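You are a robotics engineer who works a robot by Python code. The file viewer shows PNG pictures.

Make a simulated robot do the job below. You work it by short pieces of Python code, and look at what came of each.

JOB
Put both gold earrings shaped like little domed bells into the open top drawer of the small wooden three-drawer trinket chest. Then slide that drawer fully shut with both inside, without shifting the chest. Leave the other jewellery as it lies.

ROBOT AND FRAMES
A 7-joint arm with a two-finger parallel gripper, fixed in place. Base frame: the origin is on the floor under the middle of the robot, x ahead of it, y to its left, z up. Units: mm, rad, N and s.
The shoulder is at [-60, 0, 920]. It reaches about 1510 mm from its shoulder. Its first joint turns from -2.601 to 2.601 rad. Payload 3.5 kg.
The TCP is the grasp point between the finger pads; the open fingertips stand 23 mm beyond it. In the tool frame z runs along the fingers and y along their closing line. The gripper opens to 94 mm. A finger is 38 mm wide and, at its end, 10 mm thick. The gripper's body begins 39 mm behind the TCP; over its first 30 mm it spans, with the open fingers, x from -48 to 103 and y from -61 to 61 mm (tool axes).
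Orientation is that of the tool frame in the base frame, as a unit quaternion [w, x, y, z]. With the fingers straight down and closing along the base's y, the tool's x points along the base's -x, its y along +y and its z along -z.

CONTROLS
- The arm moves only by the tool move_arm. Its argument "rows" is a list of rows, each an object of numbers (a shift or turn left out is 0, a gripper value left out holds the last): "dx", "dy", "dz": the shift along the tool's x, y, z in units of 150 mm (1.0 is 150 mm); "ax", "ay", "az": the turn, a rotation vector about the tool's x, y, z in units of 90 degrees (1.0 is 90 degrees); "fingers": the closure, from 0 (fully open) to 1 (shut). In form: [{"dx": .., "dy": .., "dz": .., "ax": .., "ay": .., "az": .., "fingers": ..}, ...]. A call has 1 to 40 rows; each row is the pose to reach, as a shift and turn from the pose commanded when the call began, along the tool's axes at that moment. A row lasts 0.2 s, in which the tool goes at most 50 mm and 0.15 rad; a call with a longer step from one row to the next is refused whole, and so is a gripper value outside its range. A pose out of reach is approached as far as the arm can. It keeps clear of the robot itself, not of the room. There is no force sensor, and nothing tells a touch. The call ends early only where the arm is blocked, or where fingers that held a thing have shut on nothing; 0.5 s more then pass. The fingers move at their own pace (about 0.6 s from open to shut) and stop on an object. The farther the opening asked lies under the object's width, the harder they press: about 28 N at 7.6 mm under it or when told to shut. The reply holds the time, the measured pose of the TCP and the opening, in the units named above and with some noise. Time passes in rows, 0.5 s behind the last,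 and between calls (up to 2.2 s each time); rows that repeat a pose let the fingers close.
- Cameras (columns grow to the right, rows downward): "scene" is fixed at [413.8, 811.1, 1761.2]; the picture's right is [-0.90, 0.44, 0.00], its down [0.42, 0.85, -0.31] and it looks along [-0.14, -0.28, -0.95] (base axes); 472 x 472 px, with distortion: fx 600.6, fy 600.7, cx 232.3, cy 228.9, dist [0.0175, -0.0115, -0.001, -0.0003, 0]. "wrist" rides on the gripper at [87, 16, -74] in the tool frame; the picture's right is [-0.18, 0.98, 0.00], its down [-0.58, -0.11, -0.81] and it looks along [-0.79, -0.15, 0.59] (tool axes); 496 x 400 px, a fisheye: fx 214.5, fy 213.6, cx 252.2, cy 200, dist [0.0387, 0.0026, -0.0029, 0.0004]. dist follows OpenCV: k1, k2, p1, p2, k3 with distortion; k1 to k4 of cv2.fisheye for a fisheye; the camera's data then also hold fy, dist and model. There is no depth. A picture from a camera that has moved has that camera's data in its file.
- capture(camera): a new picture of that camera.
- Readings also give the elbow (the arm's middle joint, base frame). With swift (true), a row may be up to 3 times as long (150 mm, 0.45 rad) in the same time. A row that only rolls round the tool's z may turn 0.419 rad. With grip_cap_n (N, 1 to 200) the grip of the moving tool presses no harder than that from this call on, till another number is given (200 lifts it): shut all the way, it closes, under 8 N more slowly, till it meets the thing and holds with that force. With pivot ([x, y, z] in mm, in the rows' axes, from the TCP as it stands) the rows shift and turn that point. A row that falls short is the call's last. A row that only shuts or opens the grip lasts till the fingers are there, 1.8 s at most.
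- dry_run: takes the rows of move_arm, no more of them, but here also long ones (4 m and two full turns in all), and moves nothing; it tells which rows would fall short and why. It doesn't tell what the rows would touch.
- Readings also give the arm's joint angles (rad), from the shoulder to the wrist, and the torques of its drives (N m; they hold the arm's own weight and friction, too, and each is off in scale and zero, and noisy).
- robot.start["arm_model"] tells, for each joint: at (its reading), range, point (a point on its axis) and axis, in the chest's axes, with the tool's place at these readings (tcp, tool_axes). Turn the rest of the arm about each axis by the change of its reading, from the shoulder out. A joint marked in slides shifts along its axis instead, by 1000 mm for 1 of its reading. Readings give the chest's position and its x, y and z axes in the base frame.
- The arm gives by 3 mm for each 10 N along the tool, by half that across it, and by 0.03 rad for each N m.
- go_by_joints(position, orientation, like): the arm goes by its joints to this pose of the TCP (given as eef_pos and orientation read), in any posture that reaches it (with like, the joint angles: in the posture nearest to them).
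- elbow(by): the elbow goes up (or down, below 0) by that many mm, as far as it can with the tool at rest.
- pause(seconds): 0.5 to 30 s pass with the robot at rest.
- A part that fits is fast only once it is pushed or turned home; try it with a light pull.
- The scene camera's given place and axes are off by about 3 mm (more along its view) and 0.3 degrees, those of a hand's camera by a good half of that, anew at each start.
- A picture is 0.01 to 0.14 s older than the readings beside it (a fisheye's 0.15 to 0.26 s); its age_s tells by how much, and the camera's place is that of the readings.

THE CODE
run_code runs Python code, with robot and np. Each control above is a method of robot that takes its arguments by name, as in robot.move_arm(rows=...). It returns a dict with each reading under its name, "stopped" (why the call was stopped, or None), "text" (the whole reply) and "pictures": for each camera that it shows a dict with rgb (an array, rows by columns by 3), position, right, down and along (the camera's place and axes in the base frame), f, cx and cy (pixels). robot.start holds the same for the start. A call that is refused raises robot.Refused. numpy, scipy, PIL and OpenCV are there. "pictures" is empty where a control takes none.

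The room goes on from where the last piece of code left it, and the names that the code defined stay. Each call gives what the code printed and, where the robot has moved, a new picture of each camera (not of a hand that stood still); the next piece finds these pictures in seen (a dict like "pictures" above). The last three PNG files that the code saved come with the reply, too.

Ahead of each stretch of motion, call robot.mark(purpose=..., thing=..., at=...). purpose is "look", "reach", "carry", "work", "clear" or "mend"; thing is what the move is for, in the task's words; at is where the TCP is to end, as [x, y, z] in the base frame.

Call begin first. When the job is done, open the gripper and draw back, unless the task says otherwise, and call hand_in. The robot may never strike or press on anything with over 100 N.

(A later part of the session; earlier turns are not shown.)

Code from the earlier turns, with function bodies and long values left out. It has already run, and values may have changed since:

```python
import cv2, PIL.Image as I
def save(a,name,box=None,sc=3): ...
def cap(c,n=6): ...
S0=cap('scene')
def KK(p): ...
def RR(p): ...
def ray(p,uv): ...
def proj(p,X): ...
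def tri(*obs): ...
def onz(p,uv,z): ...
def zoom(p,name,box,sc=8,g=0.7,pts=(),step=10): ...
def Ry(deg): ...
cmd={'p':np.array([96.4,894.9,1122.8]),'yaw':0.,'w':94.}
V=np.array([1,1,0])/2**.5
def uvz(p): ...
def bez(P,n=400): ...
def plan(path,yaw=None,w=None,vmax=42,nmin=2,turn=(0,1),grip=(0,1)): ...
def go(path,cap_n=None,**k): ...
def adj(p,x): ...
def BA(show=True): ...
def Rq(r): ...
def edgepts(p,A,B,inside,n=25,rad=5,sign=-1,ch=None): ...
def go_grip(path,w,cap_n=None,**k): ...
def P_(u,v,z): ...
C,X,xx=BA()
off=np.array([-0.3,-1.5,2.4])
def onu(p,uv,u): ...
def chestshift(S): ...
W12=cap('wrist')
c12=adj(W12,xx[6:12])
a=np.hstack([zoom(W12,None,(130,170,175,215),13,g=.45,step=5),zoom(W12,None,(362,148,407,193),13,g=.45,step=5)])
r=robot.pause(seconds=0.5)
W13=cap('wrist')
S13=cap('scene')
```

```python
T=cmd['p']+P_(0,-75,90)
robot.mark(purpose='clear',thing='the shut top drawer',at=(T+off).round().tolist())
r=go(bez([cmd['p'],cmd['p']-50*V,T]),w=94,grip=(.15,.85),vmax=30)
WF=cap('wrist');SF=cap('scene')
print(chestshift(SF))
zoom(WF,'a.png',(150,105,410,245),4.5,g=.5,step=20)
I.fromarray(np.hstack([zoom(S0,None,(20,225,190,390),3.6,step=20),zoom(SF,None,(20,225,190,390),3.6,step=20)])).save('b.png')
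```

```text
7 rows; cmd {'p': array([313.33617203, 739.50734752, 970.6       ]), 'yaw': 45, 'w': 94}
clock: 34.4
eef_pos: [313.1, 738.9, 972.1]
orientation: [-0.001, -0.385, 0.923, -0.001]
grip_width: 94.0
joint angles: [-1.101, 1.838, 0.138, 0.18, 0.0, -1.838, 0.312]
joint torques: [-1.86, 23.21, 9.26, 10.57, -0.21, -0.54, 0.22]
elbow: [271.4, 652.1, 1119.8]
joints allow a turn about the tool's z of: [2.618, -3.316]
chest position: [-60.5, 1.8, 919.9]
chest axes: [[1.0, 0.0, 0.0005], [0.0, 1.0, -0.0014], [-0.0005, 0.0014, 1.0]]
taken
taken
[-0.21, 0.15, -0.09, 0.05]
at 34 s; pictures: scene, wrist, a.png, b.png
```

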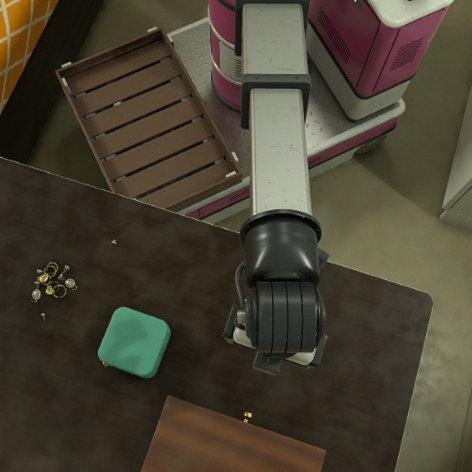

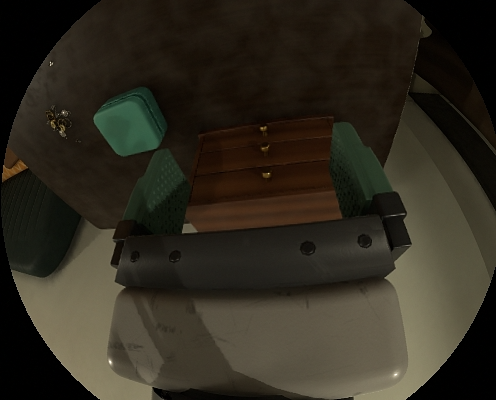

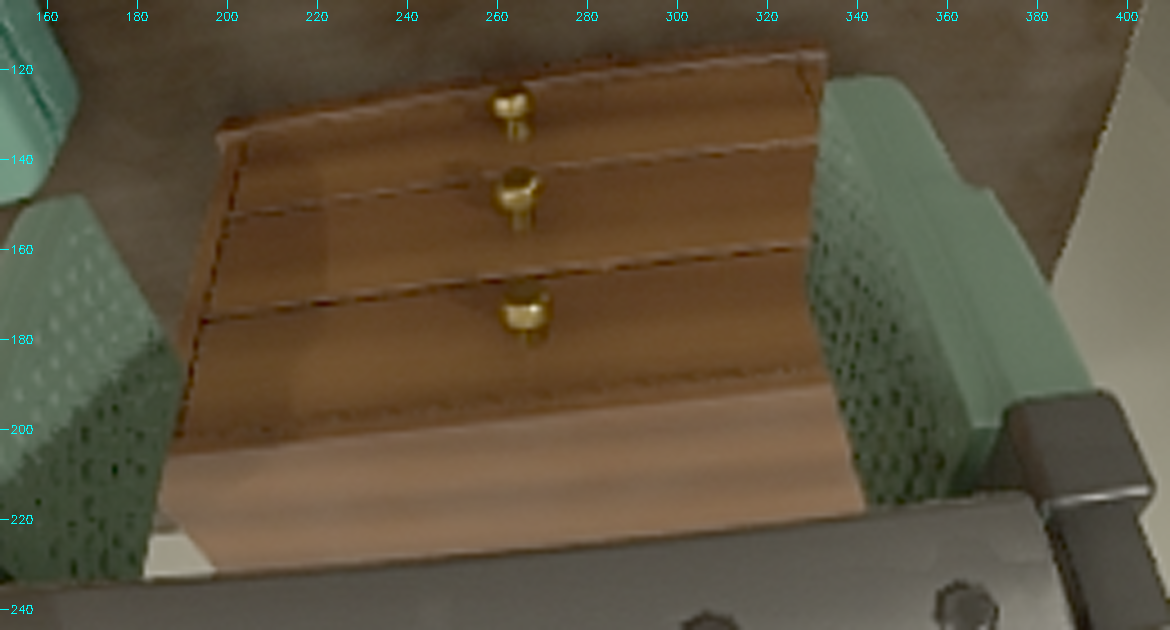

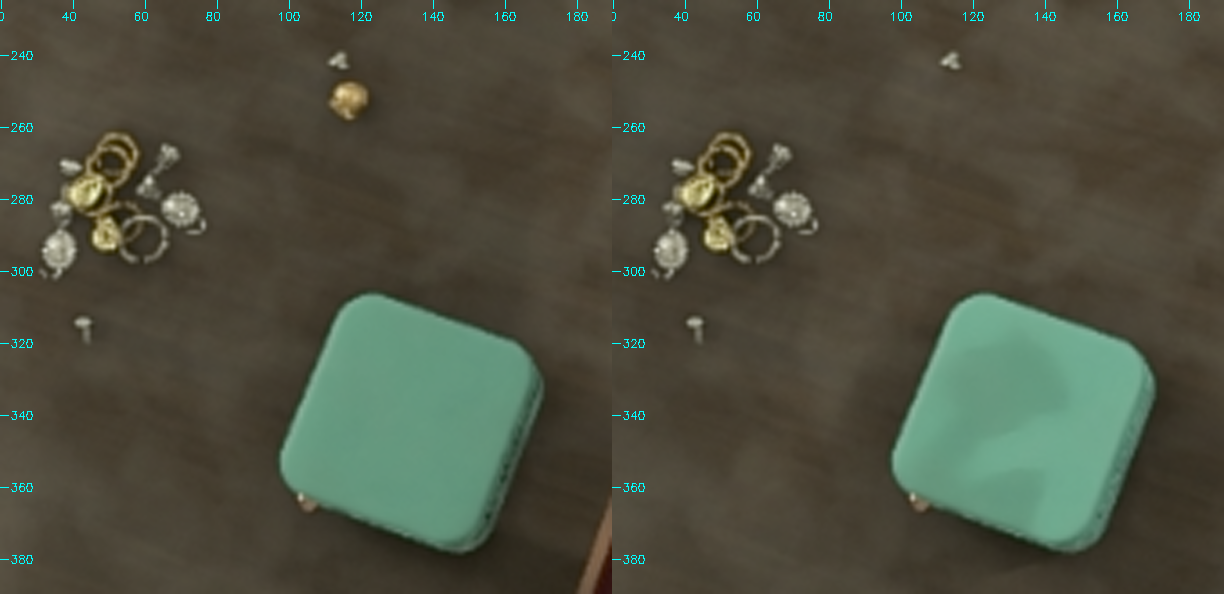

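Request:
hand_in()

```text
Handed in.
```

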